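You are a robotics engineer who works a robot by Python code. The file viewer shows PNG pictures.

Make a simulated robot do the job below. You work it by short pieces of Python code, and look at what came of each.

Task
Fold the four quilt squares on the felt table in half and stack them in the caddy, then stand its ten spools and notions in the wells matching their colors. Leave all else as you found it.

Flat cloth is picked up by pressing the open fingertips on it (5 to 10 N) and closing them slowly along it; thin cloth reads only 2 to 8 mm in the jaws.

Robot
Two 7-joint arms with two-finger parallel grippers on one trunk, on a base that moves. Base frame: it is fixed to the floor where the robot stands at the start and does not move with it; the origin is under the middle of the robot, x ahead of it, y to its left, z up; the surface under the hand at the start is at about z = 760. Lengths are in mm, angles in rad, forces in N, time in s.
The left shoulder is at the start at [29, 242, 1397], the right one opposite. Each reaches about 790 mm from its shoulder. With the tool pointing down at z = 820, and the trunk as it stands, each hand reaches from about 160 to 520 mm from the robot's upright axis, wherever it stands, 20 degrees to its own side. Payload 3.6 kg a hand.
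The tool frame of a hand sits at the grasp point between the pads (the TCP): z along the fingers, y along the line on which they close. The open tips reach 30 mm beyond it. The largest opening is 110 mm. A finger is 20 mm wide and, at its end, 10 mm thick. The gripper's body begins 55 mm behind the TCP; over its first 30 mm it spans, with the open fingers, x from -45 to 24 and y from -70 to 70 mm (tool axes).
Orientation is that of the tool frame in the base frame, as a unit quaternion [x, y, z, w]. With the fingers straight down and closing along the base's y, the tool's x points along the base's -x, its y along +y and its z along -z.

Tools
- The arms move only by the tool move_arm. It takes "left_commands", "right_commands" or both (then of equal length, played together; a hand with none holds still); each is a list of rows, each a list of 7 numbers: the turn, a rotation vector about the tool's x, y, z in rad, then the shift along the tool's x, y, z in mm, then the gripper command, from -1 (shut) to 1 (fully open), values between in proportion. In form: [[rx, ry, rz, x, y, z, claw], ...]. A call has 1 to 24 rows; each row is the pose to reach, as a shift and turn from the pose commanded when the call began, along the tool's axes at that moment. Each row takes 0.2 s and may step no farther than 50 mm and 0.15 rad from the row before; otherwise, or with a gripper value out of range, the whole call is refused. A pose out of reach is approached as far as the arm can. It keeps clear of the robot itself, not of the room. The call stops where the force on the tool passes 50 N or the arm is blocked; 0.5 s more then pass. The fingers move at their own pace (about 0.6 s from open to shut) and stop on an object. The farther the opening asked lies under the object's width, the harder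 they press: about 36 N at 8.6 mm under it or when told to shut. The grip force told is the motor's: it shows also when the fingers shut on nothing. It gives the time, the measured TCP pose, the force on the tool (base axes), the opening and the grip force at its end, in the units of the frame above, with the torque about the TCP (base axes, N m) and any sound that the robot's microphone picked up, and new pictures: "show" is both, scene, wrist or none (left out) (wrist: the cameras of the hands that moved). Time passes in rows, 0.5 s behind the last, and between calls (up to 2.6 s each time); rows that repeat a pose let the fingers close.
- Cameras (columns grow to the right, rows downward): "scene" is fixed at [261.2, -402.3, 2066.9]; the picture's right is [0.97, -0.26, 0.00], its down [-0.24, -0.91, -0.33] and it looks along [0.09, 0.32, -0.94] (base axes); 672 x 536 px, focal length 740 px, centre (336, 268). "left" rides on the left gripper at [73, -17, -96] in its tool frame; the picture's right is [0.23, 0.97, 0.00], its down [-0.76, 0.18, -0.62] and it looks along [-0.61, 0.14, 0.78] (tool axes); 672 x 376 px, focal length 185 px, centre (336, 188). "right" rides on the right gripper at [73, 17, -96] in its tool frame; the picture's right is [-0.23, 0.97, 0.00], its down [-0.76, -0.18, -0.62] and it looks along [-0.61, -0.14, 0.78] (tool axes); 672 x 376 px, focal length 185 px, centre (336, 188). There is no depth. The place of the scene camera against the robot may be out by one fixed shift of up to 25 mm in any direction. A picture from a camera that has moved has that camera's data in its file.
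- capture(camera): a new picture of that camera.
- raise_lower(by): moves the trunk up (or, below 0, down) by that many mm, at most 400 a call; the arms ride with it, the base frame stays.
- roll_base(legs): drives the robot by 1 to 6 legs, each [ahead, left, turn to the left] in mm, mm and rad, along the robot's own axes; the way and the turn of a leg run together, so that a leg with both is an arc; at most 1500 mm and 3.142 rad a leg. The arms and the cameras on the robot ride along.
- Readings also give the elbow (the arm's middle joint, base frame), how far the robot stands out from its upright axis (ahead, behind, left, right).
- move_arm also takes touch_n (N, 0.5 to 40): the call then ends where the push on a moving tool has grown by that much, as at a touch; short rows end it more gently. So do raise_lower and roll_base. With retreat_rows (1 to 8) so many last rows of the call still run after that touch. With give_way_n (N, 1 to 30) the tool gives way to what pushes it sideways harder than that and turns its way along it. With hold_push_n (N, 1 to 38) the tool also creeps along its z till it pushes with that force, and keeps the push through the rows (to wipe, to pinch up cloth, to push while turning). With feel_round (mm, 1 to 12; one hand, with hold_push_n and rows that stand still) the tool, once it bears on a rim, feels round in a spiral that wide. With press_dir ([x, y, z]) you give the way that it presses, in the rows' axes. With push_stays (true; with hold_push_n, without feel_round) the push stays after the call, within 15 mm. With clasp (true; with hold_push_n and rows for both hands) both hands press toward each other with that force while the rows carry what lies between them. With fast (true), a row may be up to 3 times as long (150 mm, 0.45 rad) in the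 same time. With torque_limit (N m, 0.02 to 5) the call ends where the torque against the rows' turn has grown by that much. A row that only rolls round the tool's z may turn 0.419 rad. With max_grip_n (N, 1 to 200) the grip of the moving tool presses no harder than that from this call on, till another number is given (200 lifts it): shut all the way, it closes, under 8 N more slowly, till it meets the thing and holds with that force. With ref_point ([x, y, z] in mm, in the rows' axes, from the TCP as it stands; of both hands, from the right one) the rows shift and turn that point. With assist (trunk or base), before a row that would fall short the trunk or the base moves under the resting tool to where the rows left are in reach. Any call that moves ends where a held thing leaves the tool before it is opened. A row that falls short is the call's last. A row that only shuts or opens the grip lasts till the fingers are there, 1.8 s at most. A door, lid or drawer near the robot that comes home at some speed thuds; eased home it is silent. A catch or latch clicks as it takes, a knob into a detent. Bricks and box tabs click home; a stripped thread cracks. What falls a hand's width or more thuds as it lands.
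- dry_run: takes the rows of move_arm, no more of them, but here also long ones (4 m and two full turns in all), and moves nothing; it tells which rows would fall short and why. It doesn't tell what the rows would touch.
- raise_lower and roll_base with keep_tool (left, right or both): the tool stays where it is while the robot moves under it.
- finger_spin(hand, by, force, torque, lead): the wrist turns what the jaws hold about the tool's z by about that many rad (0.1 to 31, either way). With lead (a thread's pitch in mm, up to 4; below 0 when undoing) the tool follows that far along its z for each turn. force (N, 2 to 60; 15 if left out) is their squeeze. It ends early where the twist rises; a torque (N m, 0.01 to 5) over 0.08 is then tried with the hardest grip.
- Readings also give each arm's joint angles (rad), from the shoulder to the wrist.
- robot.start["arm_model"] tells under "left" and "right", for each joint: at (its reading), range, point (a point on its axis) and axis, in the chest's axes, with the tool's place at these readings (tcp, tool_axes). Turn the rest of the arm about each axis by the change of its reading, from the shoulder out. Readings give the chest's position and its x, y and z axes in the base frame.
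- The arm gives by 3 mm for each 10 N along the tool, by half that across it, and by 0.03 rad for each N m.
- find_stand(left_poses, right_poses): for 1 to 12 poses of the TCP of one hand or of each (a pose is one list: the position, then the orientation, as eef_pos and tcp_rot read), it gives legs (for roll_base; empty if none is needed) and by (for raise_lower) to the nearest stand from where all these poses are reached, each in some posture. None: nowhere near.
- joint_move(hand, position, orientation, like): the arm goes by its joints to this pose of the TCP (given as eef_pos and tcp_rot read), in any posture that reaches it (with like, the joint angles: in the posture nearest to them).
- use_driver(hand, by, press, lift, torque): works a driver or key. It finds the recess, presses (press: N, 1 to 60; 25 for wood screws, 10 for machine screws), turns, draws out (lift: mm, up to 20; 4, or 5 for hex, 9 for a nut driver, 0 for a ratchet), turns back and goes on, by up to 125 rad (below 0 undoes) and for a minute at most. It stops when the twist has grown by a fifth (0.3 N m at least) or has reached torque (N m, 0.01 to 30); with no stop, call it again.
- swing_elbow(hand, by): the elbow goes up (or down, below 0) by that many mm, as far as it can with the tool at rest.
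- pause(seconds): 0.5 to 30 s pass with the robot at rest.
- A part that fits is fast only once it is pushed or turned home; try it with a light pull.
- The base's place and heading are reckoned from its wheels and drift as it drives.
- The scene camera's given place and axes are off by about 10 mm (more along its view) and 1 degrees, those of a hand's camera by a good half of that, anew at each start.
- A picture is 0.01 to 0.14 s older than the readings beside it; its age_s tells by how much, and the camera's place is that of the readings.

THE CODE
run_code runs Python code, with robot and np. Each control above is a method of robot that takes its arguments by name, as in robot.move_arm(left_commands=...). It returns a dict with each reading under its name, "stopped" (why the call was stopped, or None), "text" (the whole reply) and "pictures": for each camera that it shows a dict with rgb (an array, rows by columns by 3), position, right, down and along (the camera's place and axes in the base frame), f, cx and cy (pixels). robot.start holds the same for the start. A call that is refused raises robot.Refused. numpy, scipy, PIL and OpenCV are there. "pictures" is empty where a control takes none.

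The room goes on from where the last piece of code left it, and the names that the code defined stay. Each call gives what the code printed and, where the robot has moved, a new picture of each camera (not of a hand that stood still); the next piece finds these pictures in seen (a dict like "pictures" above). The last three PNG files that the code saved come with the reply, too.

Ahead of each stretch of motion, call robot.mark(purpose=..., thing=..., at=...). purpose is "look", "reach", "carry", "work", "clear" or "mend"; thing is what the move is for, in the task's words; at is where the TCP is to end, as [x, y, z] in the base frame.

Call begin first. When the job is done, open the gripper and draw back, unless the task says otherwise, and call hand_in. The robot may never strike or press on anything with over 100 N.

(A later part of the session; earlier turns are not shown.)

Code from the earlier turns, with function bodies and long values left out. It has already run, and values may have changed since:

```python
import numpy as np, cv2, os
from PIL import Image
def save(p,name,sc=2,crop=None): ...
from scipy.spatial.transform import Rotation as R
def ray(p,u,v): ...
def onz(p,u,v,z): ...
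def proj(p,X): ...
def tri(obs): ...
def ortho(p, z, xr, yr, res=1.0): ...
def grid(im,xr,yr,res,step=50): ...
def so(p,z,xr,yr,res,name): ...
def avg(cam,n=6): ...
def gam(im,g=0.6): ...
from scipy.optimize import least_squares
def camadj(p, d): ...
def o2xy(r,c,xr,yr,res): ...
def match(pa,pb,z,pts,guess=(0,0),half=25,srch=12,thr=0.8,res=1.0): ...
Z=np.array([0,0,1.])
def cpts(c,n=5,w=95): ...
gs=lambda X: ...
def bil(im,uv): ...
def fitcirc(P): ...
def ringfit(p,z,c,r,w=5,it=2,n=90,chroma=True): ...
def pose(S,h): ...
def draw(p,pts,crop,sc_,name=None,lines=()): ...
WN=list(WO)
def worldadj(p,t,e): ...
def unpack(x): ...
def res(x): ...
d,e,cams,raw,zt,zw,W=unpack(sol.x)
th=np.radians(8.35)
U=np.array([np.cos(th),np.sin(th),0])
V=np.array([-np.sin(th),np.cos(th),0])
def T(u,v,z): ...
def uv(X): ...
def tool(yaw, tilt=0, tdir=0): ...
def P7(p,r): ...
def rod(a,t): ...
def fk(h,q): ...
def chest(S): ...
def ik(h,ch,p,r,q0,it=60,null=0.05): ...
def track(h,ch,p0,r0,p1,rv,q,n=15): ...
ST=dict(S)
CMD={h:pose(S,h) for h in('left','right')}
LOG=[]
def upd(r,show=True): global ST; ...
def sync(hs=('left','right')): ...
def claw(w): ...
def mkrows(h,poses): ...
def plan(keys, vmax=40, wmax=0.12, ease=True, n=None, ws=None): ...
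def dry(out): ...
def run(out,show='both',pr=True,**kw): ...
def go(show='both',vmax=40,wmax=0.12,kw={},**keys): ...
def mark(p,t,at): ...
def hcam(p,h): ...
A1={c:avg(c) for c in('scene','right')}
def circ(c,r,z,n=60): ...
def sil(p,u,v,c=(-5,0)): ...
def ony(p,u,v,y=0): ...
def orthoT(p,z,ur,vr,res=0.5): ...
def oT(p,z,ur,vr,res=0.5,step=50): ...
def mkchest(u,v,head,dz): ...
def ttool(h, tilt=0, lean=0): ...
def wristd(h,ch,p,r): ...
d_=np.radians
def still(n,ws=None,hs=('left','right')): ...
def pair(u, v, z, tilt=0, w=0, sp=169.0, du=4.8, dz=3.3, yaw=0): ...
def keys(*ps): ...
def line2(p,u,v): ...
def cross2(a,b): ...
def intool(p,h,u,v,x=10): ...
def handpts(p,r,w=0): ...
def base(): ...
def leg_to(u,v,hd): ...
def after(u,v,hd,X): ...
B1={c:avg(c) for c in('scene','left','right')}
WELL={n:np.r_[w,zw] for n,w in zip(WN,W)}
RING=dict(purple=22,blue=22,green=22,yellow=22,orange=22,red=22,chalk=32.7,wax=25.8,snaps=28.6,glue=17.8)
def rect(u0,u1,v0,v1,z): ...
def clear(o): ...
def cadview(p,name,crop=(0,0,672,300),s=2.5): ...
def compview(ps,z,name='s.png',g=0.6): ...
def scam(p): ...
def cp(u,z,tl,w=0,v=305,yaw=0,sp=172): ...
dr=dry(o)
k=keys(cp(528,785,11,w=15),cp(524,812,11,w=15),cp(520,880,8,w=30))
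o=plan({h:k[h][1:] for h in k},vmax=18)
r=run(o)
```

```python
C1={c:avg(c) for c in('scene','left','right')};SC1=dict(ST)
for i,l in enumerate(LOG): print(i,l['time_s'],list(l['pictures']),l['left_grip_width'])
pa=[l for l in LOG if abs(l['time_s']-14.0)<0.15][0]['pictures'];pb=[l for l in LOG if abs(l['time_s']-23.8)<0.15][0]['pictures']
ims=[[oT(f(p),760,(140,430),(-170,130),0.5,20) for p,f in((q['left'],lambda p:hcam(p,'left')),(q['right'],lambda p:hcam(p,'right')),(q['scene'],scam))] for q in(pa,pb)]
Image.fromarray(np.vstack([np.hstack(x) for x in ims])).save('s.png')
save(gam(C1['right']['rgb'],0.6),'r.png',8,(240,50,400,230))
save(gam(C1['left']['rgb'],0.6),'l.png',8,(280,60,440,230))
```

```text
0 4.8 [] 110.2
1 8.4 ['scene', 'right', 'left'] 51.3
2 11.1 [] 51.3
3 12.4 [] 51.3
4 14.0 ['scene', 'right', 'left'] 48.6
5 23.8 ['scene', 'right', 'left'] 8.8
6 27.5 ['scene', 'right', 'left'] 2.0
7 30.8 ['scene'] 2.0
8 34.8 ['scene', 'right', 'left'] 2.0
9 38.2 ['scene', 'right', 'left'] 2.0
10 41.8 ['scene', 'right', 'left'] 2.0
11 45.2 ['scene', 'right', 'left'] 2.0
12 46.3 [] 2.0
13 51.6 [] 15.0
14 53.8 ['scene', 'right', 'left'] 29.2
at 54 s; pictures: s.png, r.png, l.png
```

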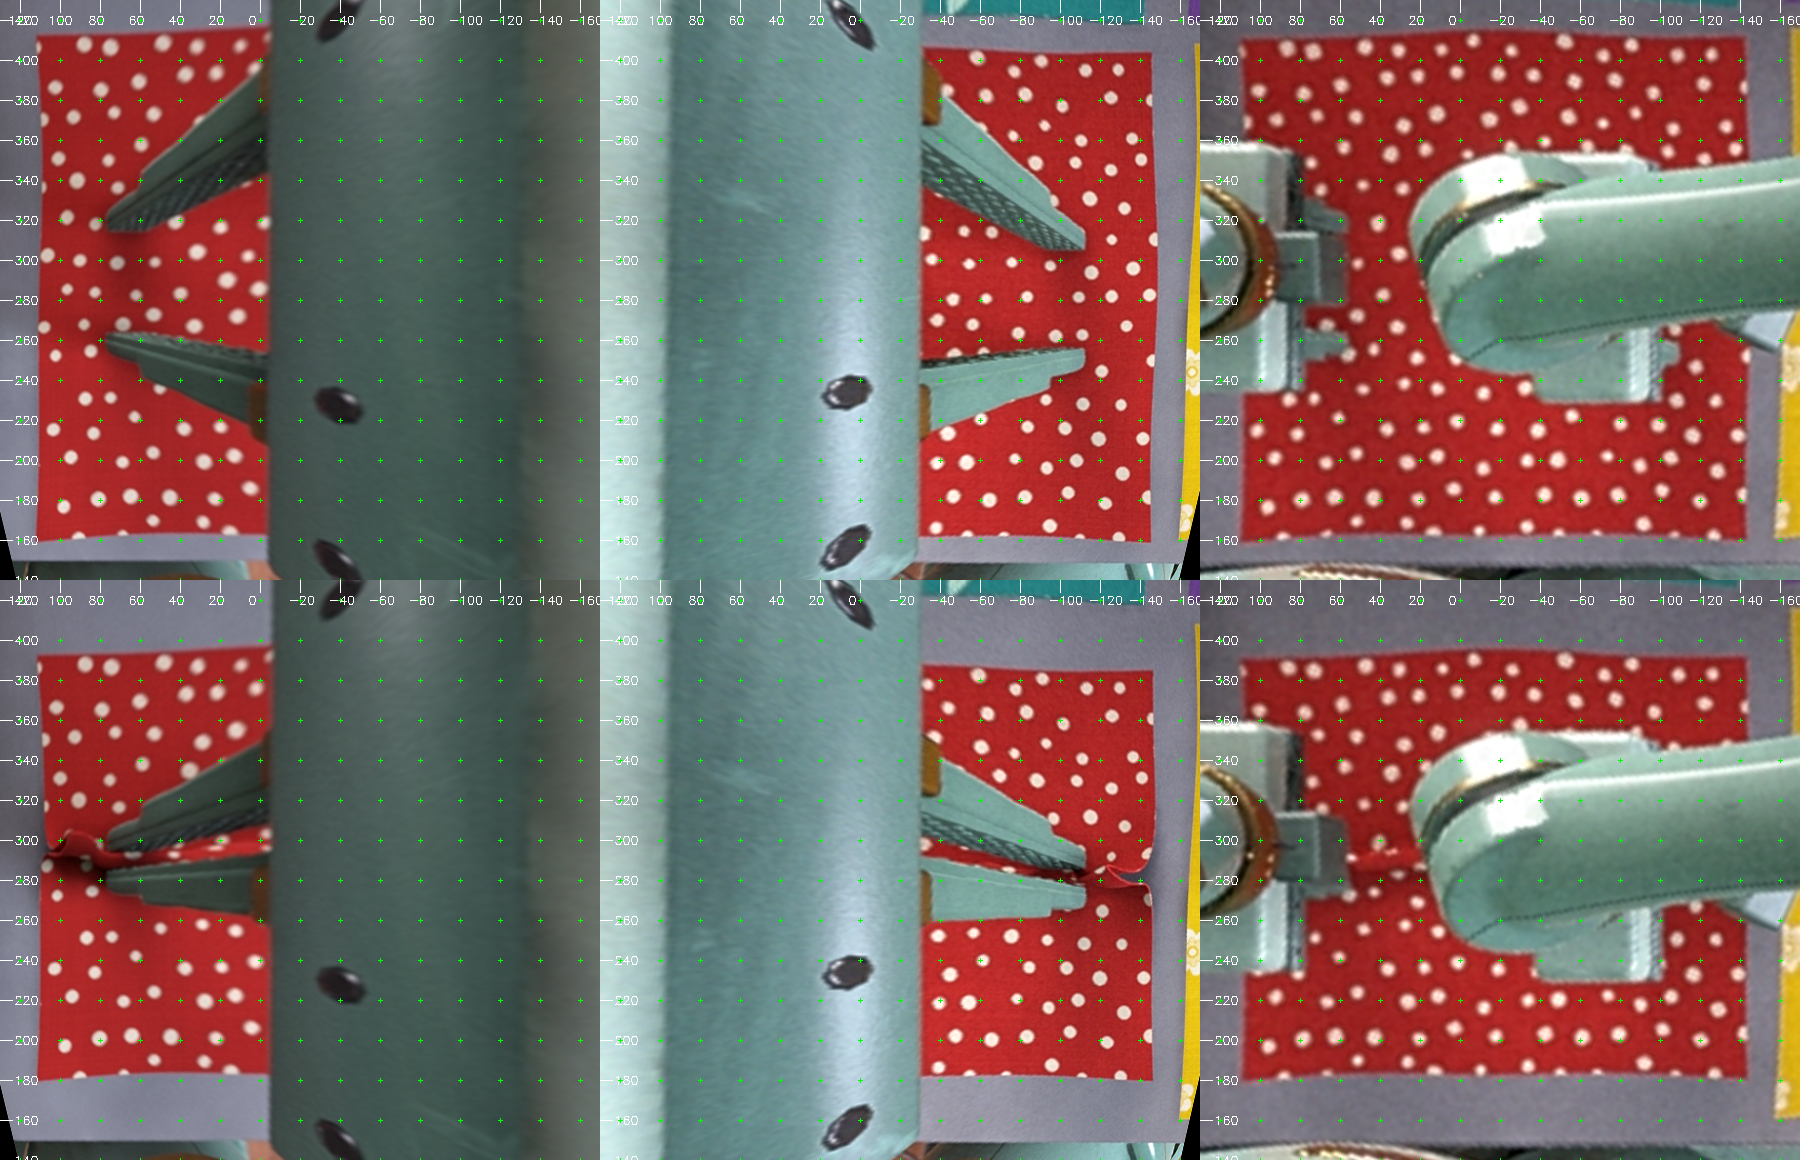

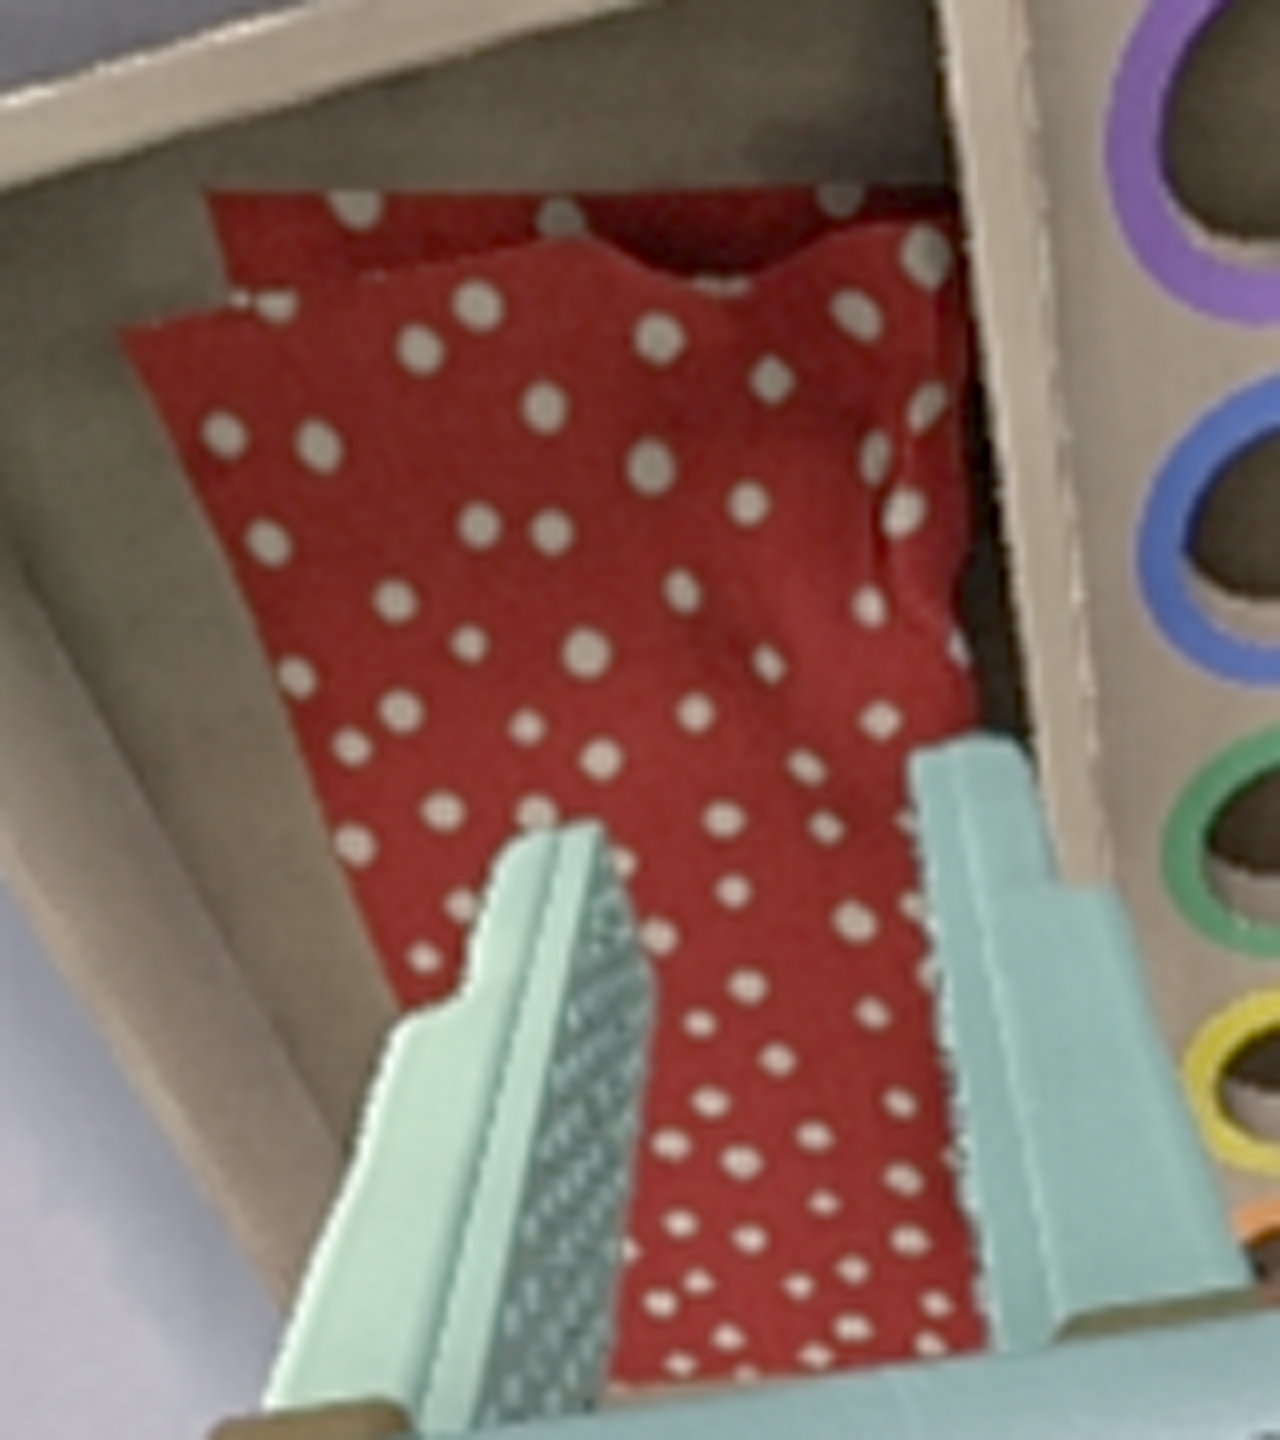

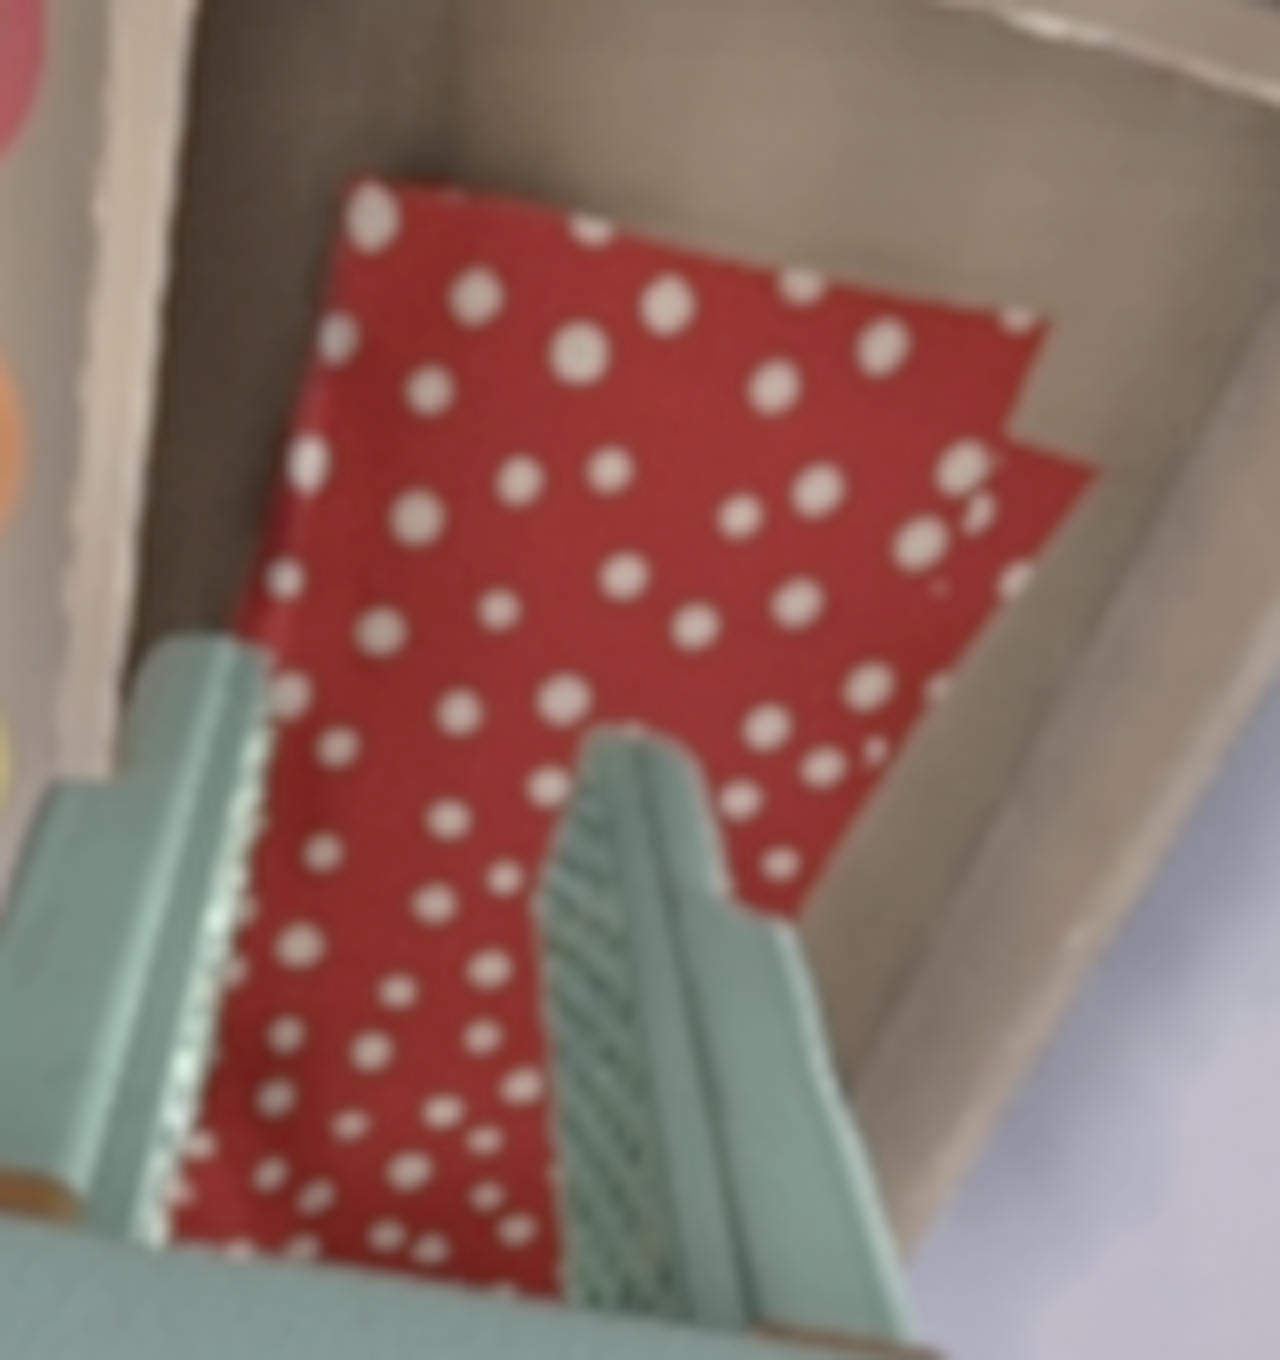

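```python
def before(u,v,hd,pp):
    b,h=base();Rz=R.from_euler('z',h-th-hd)
    return {k:(Rz.apply(p-T(u,v,0))+np.r_[b,0],Rz*r_,w) for k,(p,r_,w) in pp.items()}
stand=(10,10,0.)
tgt=pair(505,-17,885,0,60,sp=200,du=0,dz=0,yaw=d_(-1.6))
k=keys(before(*stand,tgt));o=plan(k,vmax=30,wmax=0.1);print(len(o['left']),clear(o));dr=dry(o)
if 'every row' in dr['text']:
    mark('reach','teal quilt square',tgt['left'][0])
    run(o,show='none')
    upd(robot.roll_base(legs=[leg_to(*stand)]));sync();print(uv(base()[0]),np.degrees(base()[1]-th))
    upd(robot.raise_lower(by=-55));sync()
```

```text
6 (43, 66)
every row is in reach
t 55.9 stopped: None | base [4.2, 45.2, 0.5] chest [39.4, 65.2, 1228.3] pitch 0.113
  left uvz [452.19 285.76 915.9 ] F [0.1, 0.1, -0.2] w 60.9 0.1 elb [ 217.34  453.34 1095.2 ] q [ 1.21  0.32 -1.27  1.47  1.79 -2.04  0.15]
  right uvz [516.11  95.97 916.  ] F [0.4, 0.0, 0.1] w 60.9 0.1 elb [ 461.45 -175.88 1188.  ] q [ 1.57  0.49 -1.8   1.58  1.92 -1.54  0.03]
   ["left joints allow a turn about the tool's z of: [3.142, -2.967]", "right joints allow a turn about the tool's z of: [3.316, -3.142]"] [560.0, 300.0, 380.0, 430.0]
t 57.5 stopped: None | base [6.1, 14.7, 0.128] chest [48.8, 17.9, 1228.4] pitch 0.114
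  left uvz [508.4  77.9 915.4] F [0.5, -0.2, -0.2] w 60.9 0.1 elb [ 348.97  318.6  1094.9 ] q [ 1.21  0.32 -1.27  1.47  1.79 -2.04  0.15]
  right uvz [ 500.42 -121.76  915.9 ] F [0.3, -0.2, 0.1] w 60.9 0.0 elb [ 350.88 -356.94 1187.9 ] q [ 1.57  0.49 -1.8   1.58  1.92 -1.54  0.03]
   [] [560.0, 280.0, 380.0, 430.0]
[ 8.17 13.66] -1.0161402223254616
t 58.7 stopped: None | base [6.1, 14.7, 0.128] chest [64.2, 19.3, 1173.5] pitch 0.160
  left uvz [507.4   77.94 862.  ] F [-0.1, 0.1, -0.3] w 60.9 0.1 elb [ 374.51  334.26 1071.2 ] q [ 1.39  0.37 -1.47  1.56  1.84 -1.87  0.17]
  right uvz [ 499.74 -122.27  862.5 ] F [0.0, -0.1, 0.0] w 60.9 0.0 elb [ 359.38 -367.89 1109.  ] q [ 1.52  0.53 -1.66  1.66  1.88 -1.67  0.12]
   [] [550.0, 280.0, 390.0, 440.0]
at 59 s; pictures: scene, right, left
```

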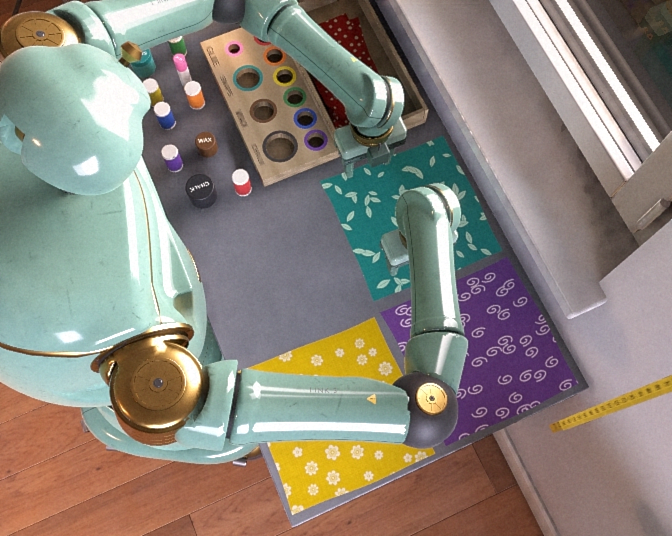

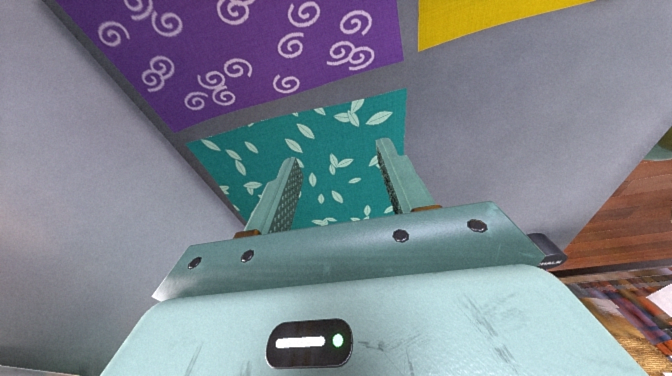

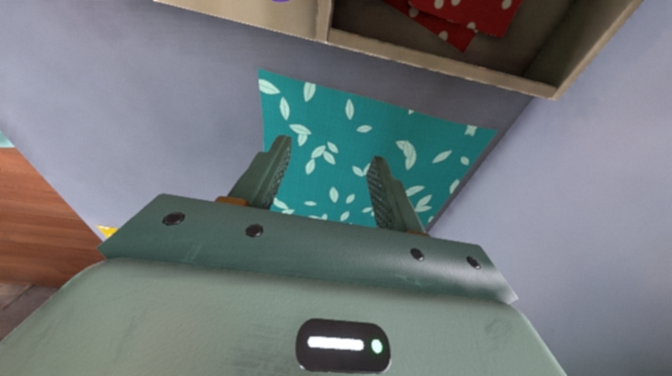

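```python
REF=scam(A1['scene']);REF2=scam(B1['scene'])
def locate(h,p,centers,ref=None,z=760,guess=(0,0),srch=14):
    ref=ref or REF;pc=hcam(p,h);t,rr=pose(ST,h)
    pts=sum([cpts(T(*c,0)[:2],8,105) for c in centers],[])
    pts=[X for X in pts if np.linalg.norm(X-t[:2])<330]
    m=match(pc,ref,z,pts,guess,half=18,srch=srch,thr=0.9)
    a=np.array([x[0] for x in m]);Y=np.array([np.r_[x[4],z] for x in m])
    def f(e):
        c=worldadj(pc,t,e);return np.r_[(np.array([onz(c,*u_,z) for u_ in a])-Y)[:,:2].ravel()/0.8,e/[10,10,3,.008,.008,.02]]
    s=least_squares(f,np.zeros(6),loss='cauchy',x_scale=[1,1,1,.01,.01,.01]);e=s.x
    print(h,len(m),'true-told',uv(e[:3]),'rot mrad',uv(e[3:])*1000,'med res %.2f'%np.median(abs(s.fun[:-6])*.8))
    return e,t
def told(et,X):
    e,t=et;return np.array(X)-e[:3]-np.cross([0,0,e[5]],np.array(X)-t)
D1={c:avg(c,3) for c in('left','right')}
E={h:locate(h,D1[h],[(557,-17),(558,-289)] if h=='right' else [(557,-17)]) for h in D1}
Image.fromarray(np.hstack([oT(hcam(D1[h],h),760,(410,710),(-170,130),0.5,20) for h in D1]+[oT(REF,760,(410,710),(-170,130),0.5,20)])).save('s.png')
```

```text
left 24 true-told [ 0.3  -2.99 -0.72] rot mrad [-0.61  5.1   0.09] med res 0.09
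right 35 true-told [2.58 1.18 3.39] rot mrad [  2.08 -12.02  -0.53] med res 0.10
at 59 s; pictures: s.png
```

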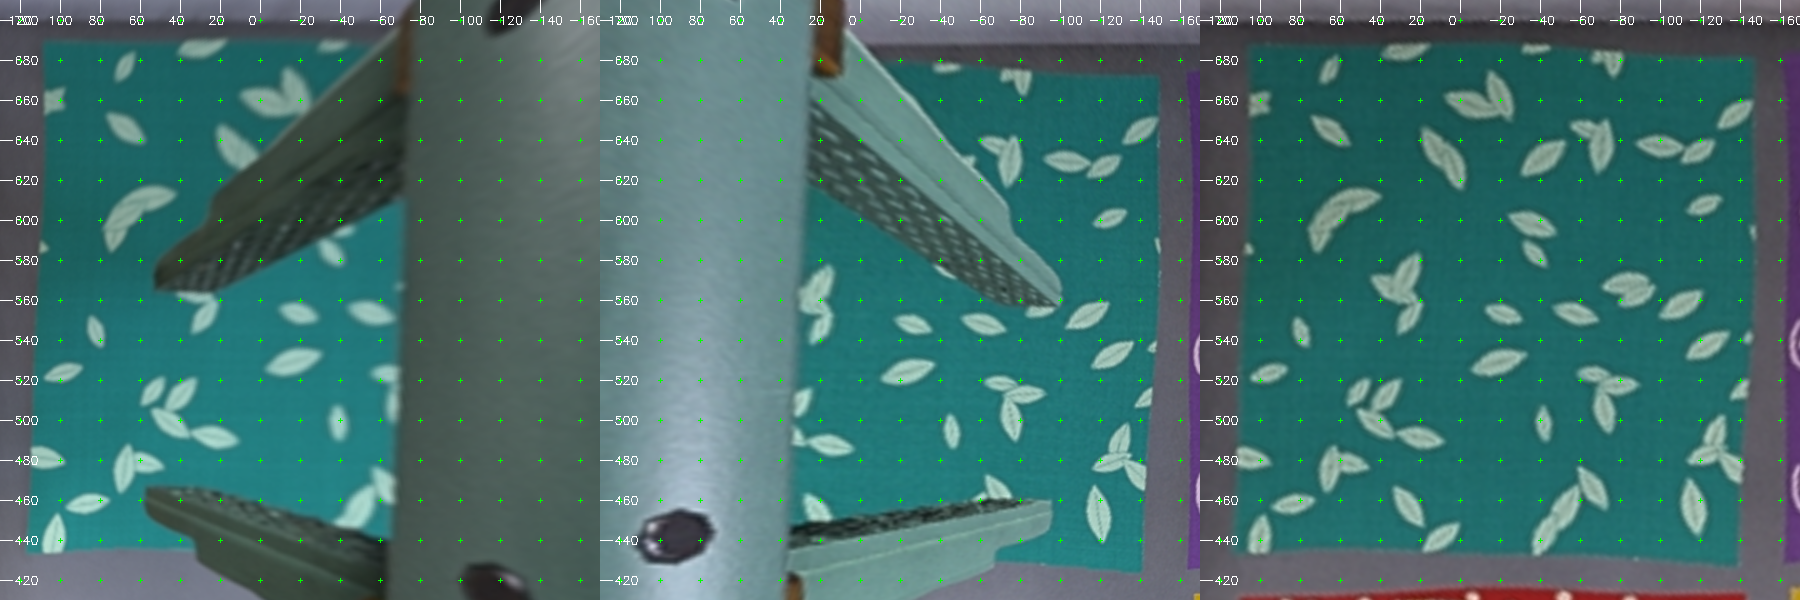

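```python
TILTC={'left':-0.001,'right':0.008}
def pinch_targets(ml,mr,E,z=796.5,w=60):
    yaw=np.arctan2(-(ml[0]-mr[0]),ml[1]-mr[1])
    return {h:(told(E[h],T(*m,z)),R.from_rotvec(V*TILTC[h])*R.from_euler('z',yaw-E[h][0][5])*ttool(h),w) for h,m in(('left',ml),('right',mr))}
def pinch(ws):
    r=run(still(len(ws),ws),hold_push_n=7)
    for h in('left','right'): print(h,'torque',uv(ST[h+'_wrist_torque']))
    Image.fromarray(np.hstack([cv2.resize(gam(r['pictures'][h]['rgb'],0.8)[60:240,240:430],None,fx=4.5,fy=4.5,interpolation=cv2.INTER_CUBIC) for h in('left','right')])).save('l.png')
    return r
tg=pinch_targets((561.5,80.5),(555.5,-119.5),E)
mid={h:(tg[h][0]-U*10+Z*22,tg[h][1],60) for h in tg}
o=plan(keys(mid,tg),vmax=22);print(len(o['left']),clear(o));dr=dry(o)
if 'every row' in dr['text']:
    mark('reach','teal quilt square',tg['left'][0]-Z*5)
    run(o,show='none')
    mark('work','teal quilt square',tg['left'][0]-Z*5)
    r=pinch([60]*5+[53,46,39,32,25,18,12,0,0,0])
```

```text
6 (20, 0)
every row is in reach
t 60.4 stopped: None | base [6.1, 14.7, 0.128] chest [65.1, 19.2, 1173.6] pitch 0.161
  left uvz [561.34  83.26 795.7 ] F [0.2, 0.1, 0.0] w 60.9 0.1 elb [ 370.9   295.17 1039.1 ] q [ 1.28  0.24 -1.43  1.17  1.68 -1.71 -0.14]
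  right uvz [ 553.76 -120.59  791.  ] F [0.2, 0.0, 0.3] w 60.9 0.1 elb [ 365.03 -322.53 1064.9 ] q [ 1.38  0.37 -1.62  1.25  1.78 -1.56 -0.17]
   ["left joints allow a turn about the tool's z of: [2.793, -3.142]", "right joints allow a turn about the tool's z of: [3.491, -2.793]"] [610.0, 280.0, 360.0, 390.0]
t 68.3 stopped: None | base [6.1, 14.7, 0.128] chest [64.4, 19.1, 1173.6] pitch 0.160
  left uvz [561.38  82.85 792.4 ] F [0.2, -1.3, 6.6] w 2.7 5.2 elb [ 369.5   292.54 1036.9 ] q [ 1.27  0.24 -1.42  1.15  1.67 -1.71 -0.16]
  right uvz [ 553.48 -120.45  788.8 ] F [1.7, 0.7, 7.4] w 2.4 7.1 elb [ 364.29 -321.41 1064.  ] q [ 1.37  0.37 -1.62  1.25  1.76 -1.55 -0.17]
   ["left joints allow a turn about the tool's z of: [2.793, -3.142]", "right joints allow a turn about the tool's z of: [3.491, -2.793]"] [610.0, 280.0, 360.0, 390.0]
left torque [0.   0.03 0.02]
right torque [-0.01 -0.07  0.01]
at 68 s; pictures: scene, right, left, l.png
```

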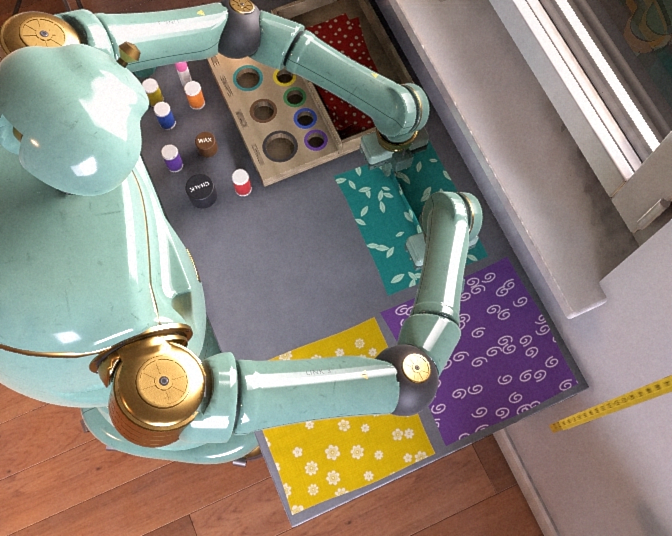

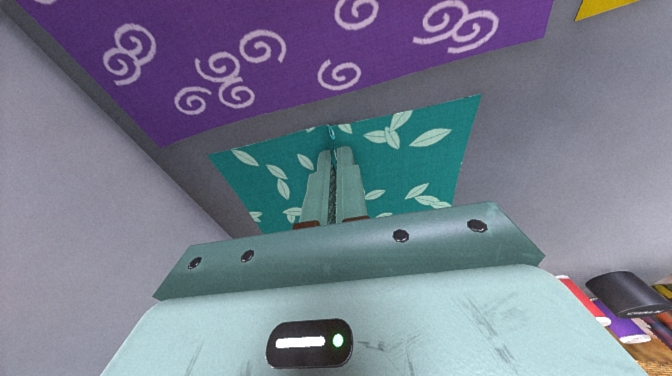

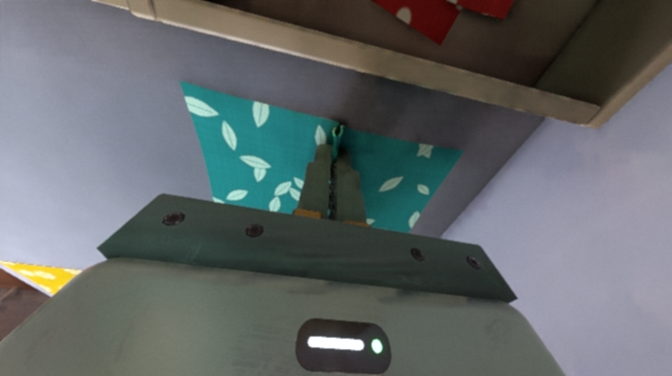

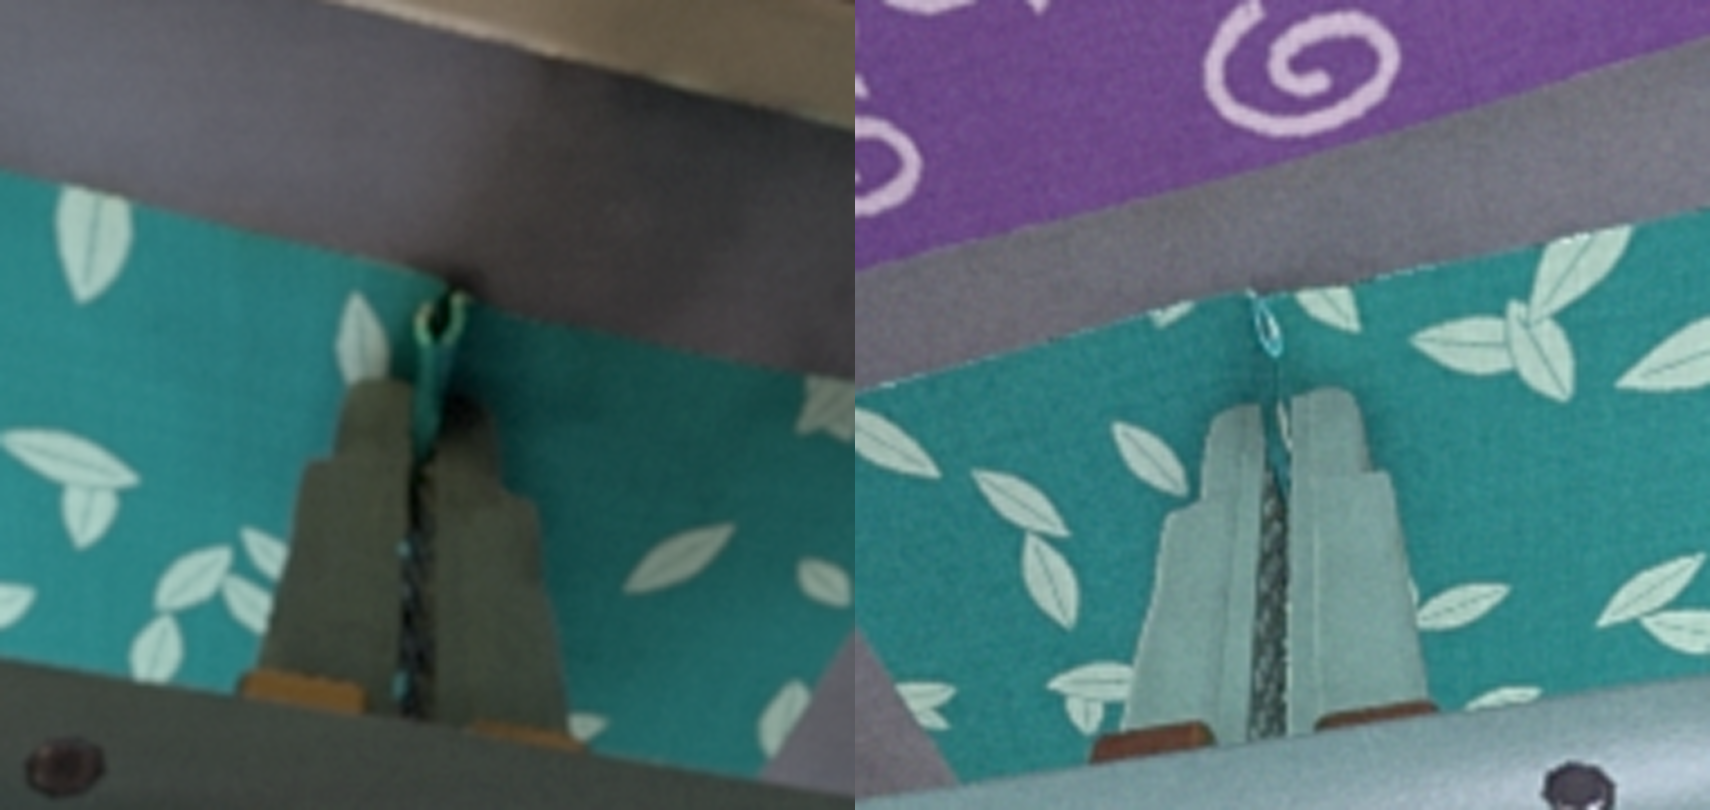

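```python
c_=robot.capture(camera='left');print({k:v for k,v in c_.items() if 'grip' in k or k=='time_s'}, list(c_)[:8])
def rel(du,dv,dz,tilt=0):
    out={}
    for h in('left','right'):
        p,r_=BASEP[h];tip=p+30*r_.as_matrix()[:,2];r2=R.from_rotvec(-V*d_(tilt))*r_
        out[h]=(tip+T(du,dv,dz)-30*r2.as_matrix()[:,2],r2,0)
    return out
BASEP=dict(CMD)
k=keys(rel(-2,0,25),rel(-25,0,85,3),rel(-60,0,150,5),rel(-80,0,190,5))
o=plan(k,vmax=22);print(len(o['left']),clear(o));dr=dry(o)
def hangview():
    Image.fromarray(np.hstack([cv2.resize(gam(avg(h,2)['rgb'],0.8)[30:240,240:430],None,fx=4.5,fy=4.5,interpolation=cv2.INTER_CUBIC) for h in('left','right')])).save('l.png')
if 'every row' in dr['text']:
    mark('work','teal quilt square',k['left'][-1][0])
    r=run(o);hangview()
```

```text
{} ['stopped', 'text', 'taken', 'pictures']
13 (9, 35)
every row is in reach
t 72.1 stopped: None | base [6.1, 14.7, 0.128] chest [65.3, 19.2, 1173.4] pitch 0.161
  left uvz [478.35  82.51 977.  ] F [0.3, -0.6, -0.5] w 2.4 5.0 elb [ 382.25  360.11 1147.9 ] q [ 1.64  0.46 -1.48  1.85  2.09 -2.    0.45]
  right uvz [ 471.66 -120.07  976.4 ] F [0.0, 0.8, 0.1] w 2.4 7.3 elb [ 354.12 -390.67 1180.2 ] q [ 1.77  0.61 -1.63  1.93  2.08 -1.82  0.34]
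   ["left joints allow a turn about the tool's z of: [3.84, -3.316]", "right joints allow a turn about the tool's z of: [3.142, -3.84]"] [520.0, 280.0, 410.0, 460.0]
at 72 s; pictures: scene, right, left, l.png
```

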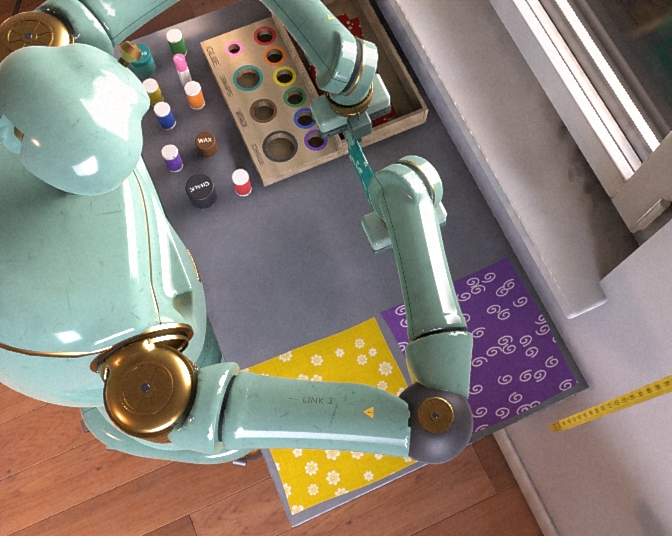

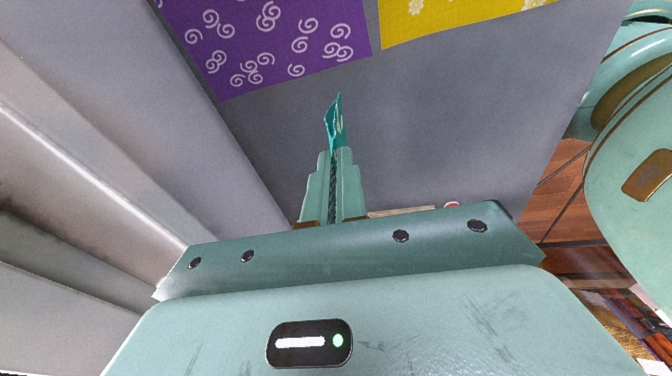

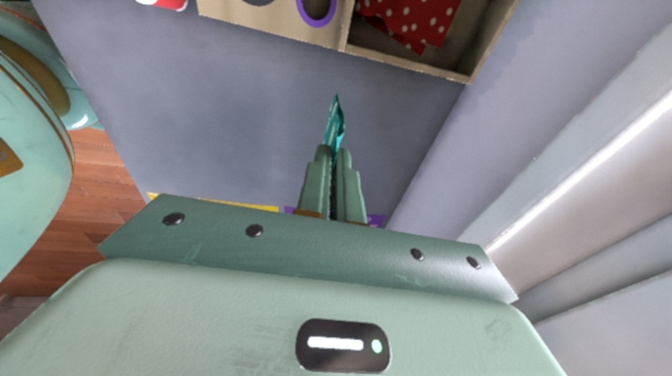

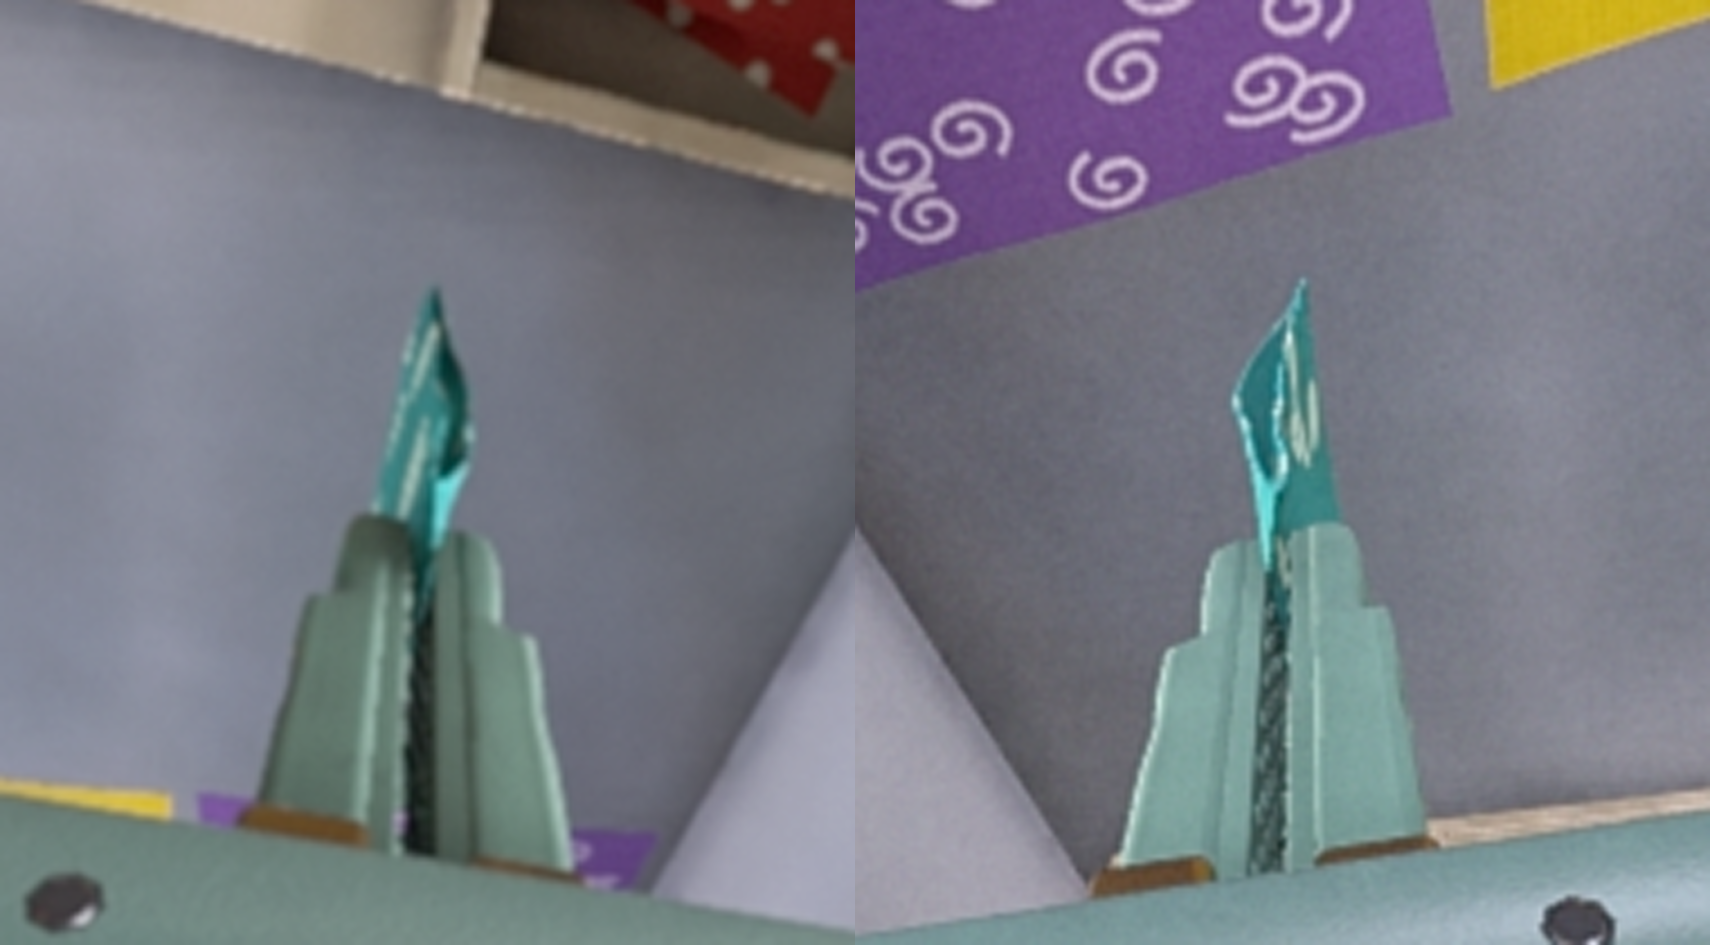

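```python
CS=(10,45,d_(20))
mark('carry','teal quilt square',after(*CS,ST['left_eef_pos']))
upd(robot.roll_base(legs=[leg_to(*CS)]));sync();print(uv(base()[0]),np.degrees(base()[1]-th))
def welloff(h,p,pr=True):
    p=hcam(p,h);D=[]
    for n in WN:
        u_=proj(p,WELL[n])
        if 10<u_[0]<662 and 10<u_[1]<230:
            q,g=ringfit(p,zw,WELL[n],RING[n],w=6)
            if g>0.7 and abs(q[2]-RING[n])<1.5:
                D.append(uv(q[:2]-WELL[n][:2]))
                if pr: print(h,n,D[-1],round(q[2],1),round(g,2))
    return np.mean(D,0) if D else None
F1={c:avg(c,3) for c in('left','right')};SF1=dict(ST)
for h in F1: welloff(h,F1[h]);cadview(hcam(F1[h],h),h[0]+'.png')
```

```text
t 73.7 stopped: None | base [1.7, 42.1, 0.498] chest [56.2, 70.0, 1173.4] pitch 0.161
  left uvz [423.32 277.06 977.7 ] F [0.5, -0.6, -0.3] w 2.4 4.9 elb [ 233.34  502.44 1147.9 ] q [ 1.64  0.46 -1.48  1.84  2.09 -2.    0.45]
  right uvz [489.62  85.6  976.2 ] F [-0.4, 1.0, -0.1] w 2.4 7.3 elb [ 476.9  -208.36 1179.1 ] q [ 1.77  0.61 -1.63  1.93  2.08 -1.82  0.34]
   [] [520.0, 300.0, 410.0, 460.0]
[ 7.8  41.41] 20.183298197514997
left purple [1.77 4.21] 21.9 0.73
left chalk [1.31 4.22] 32.7 1.0
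left wax [1.37 4.38] 25.9 1.0
right chalk [-0.45 -1.79] 32.6 1.0
right wax [-0.1  -2.61] 25.7 0.93
at 74 s; pictures: scene, right, left, l.png, r.png
```

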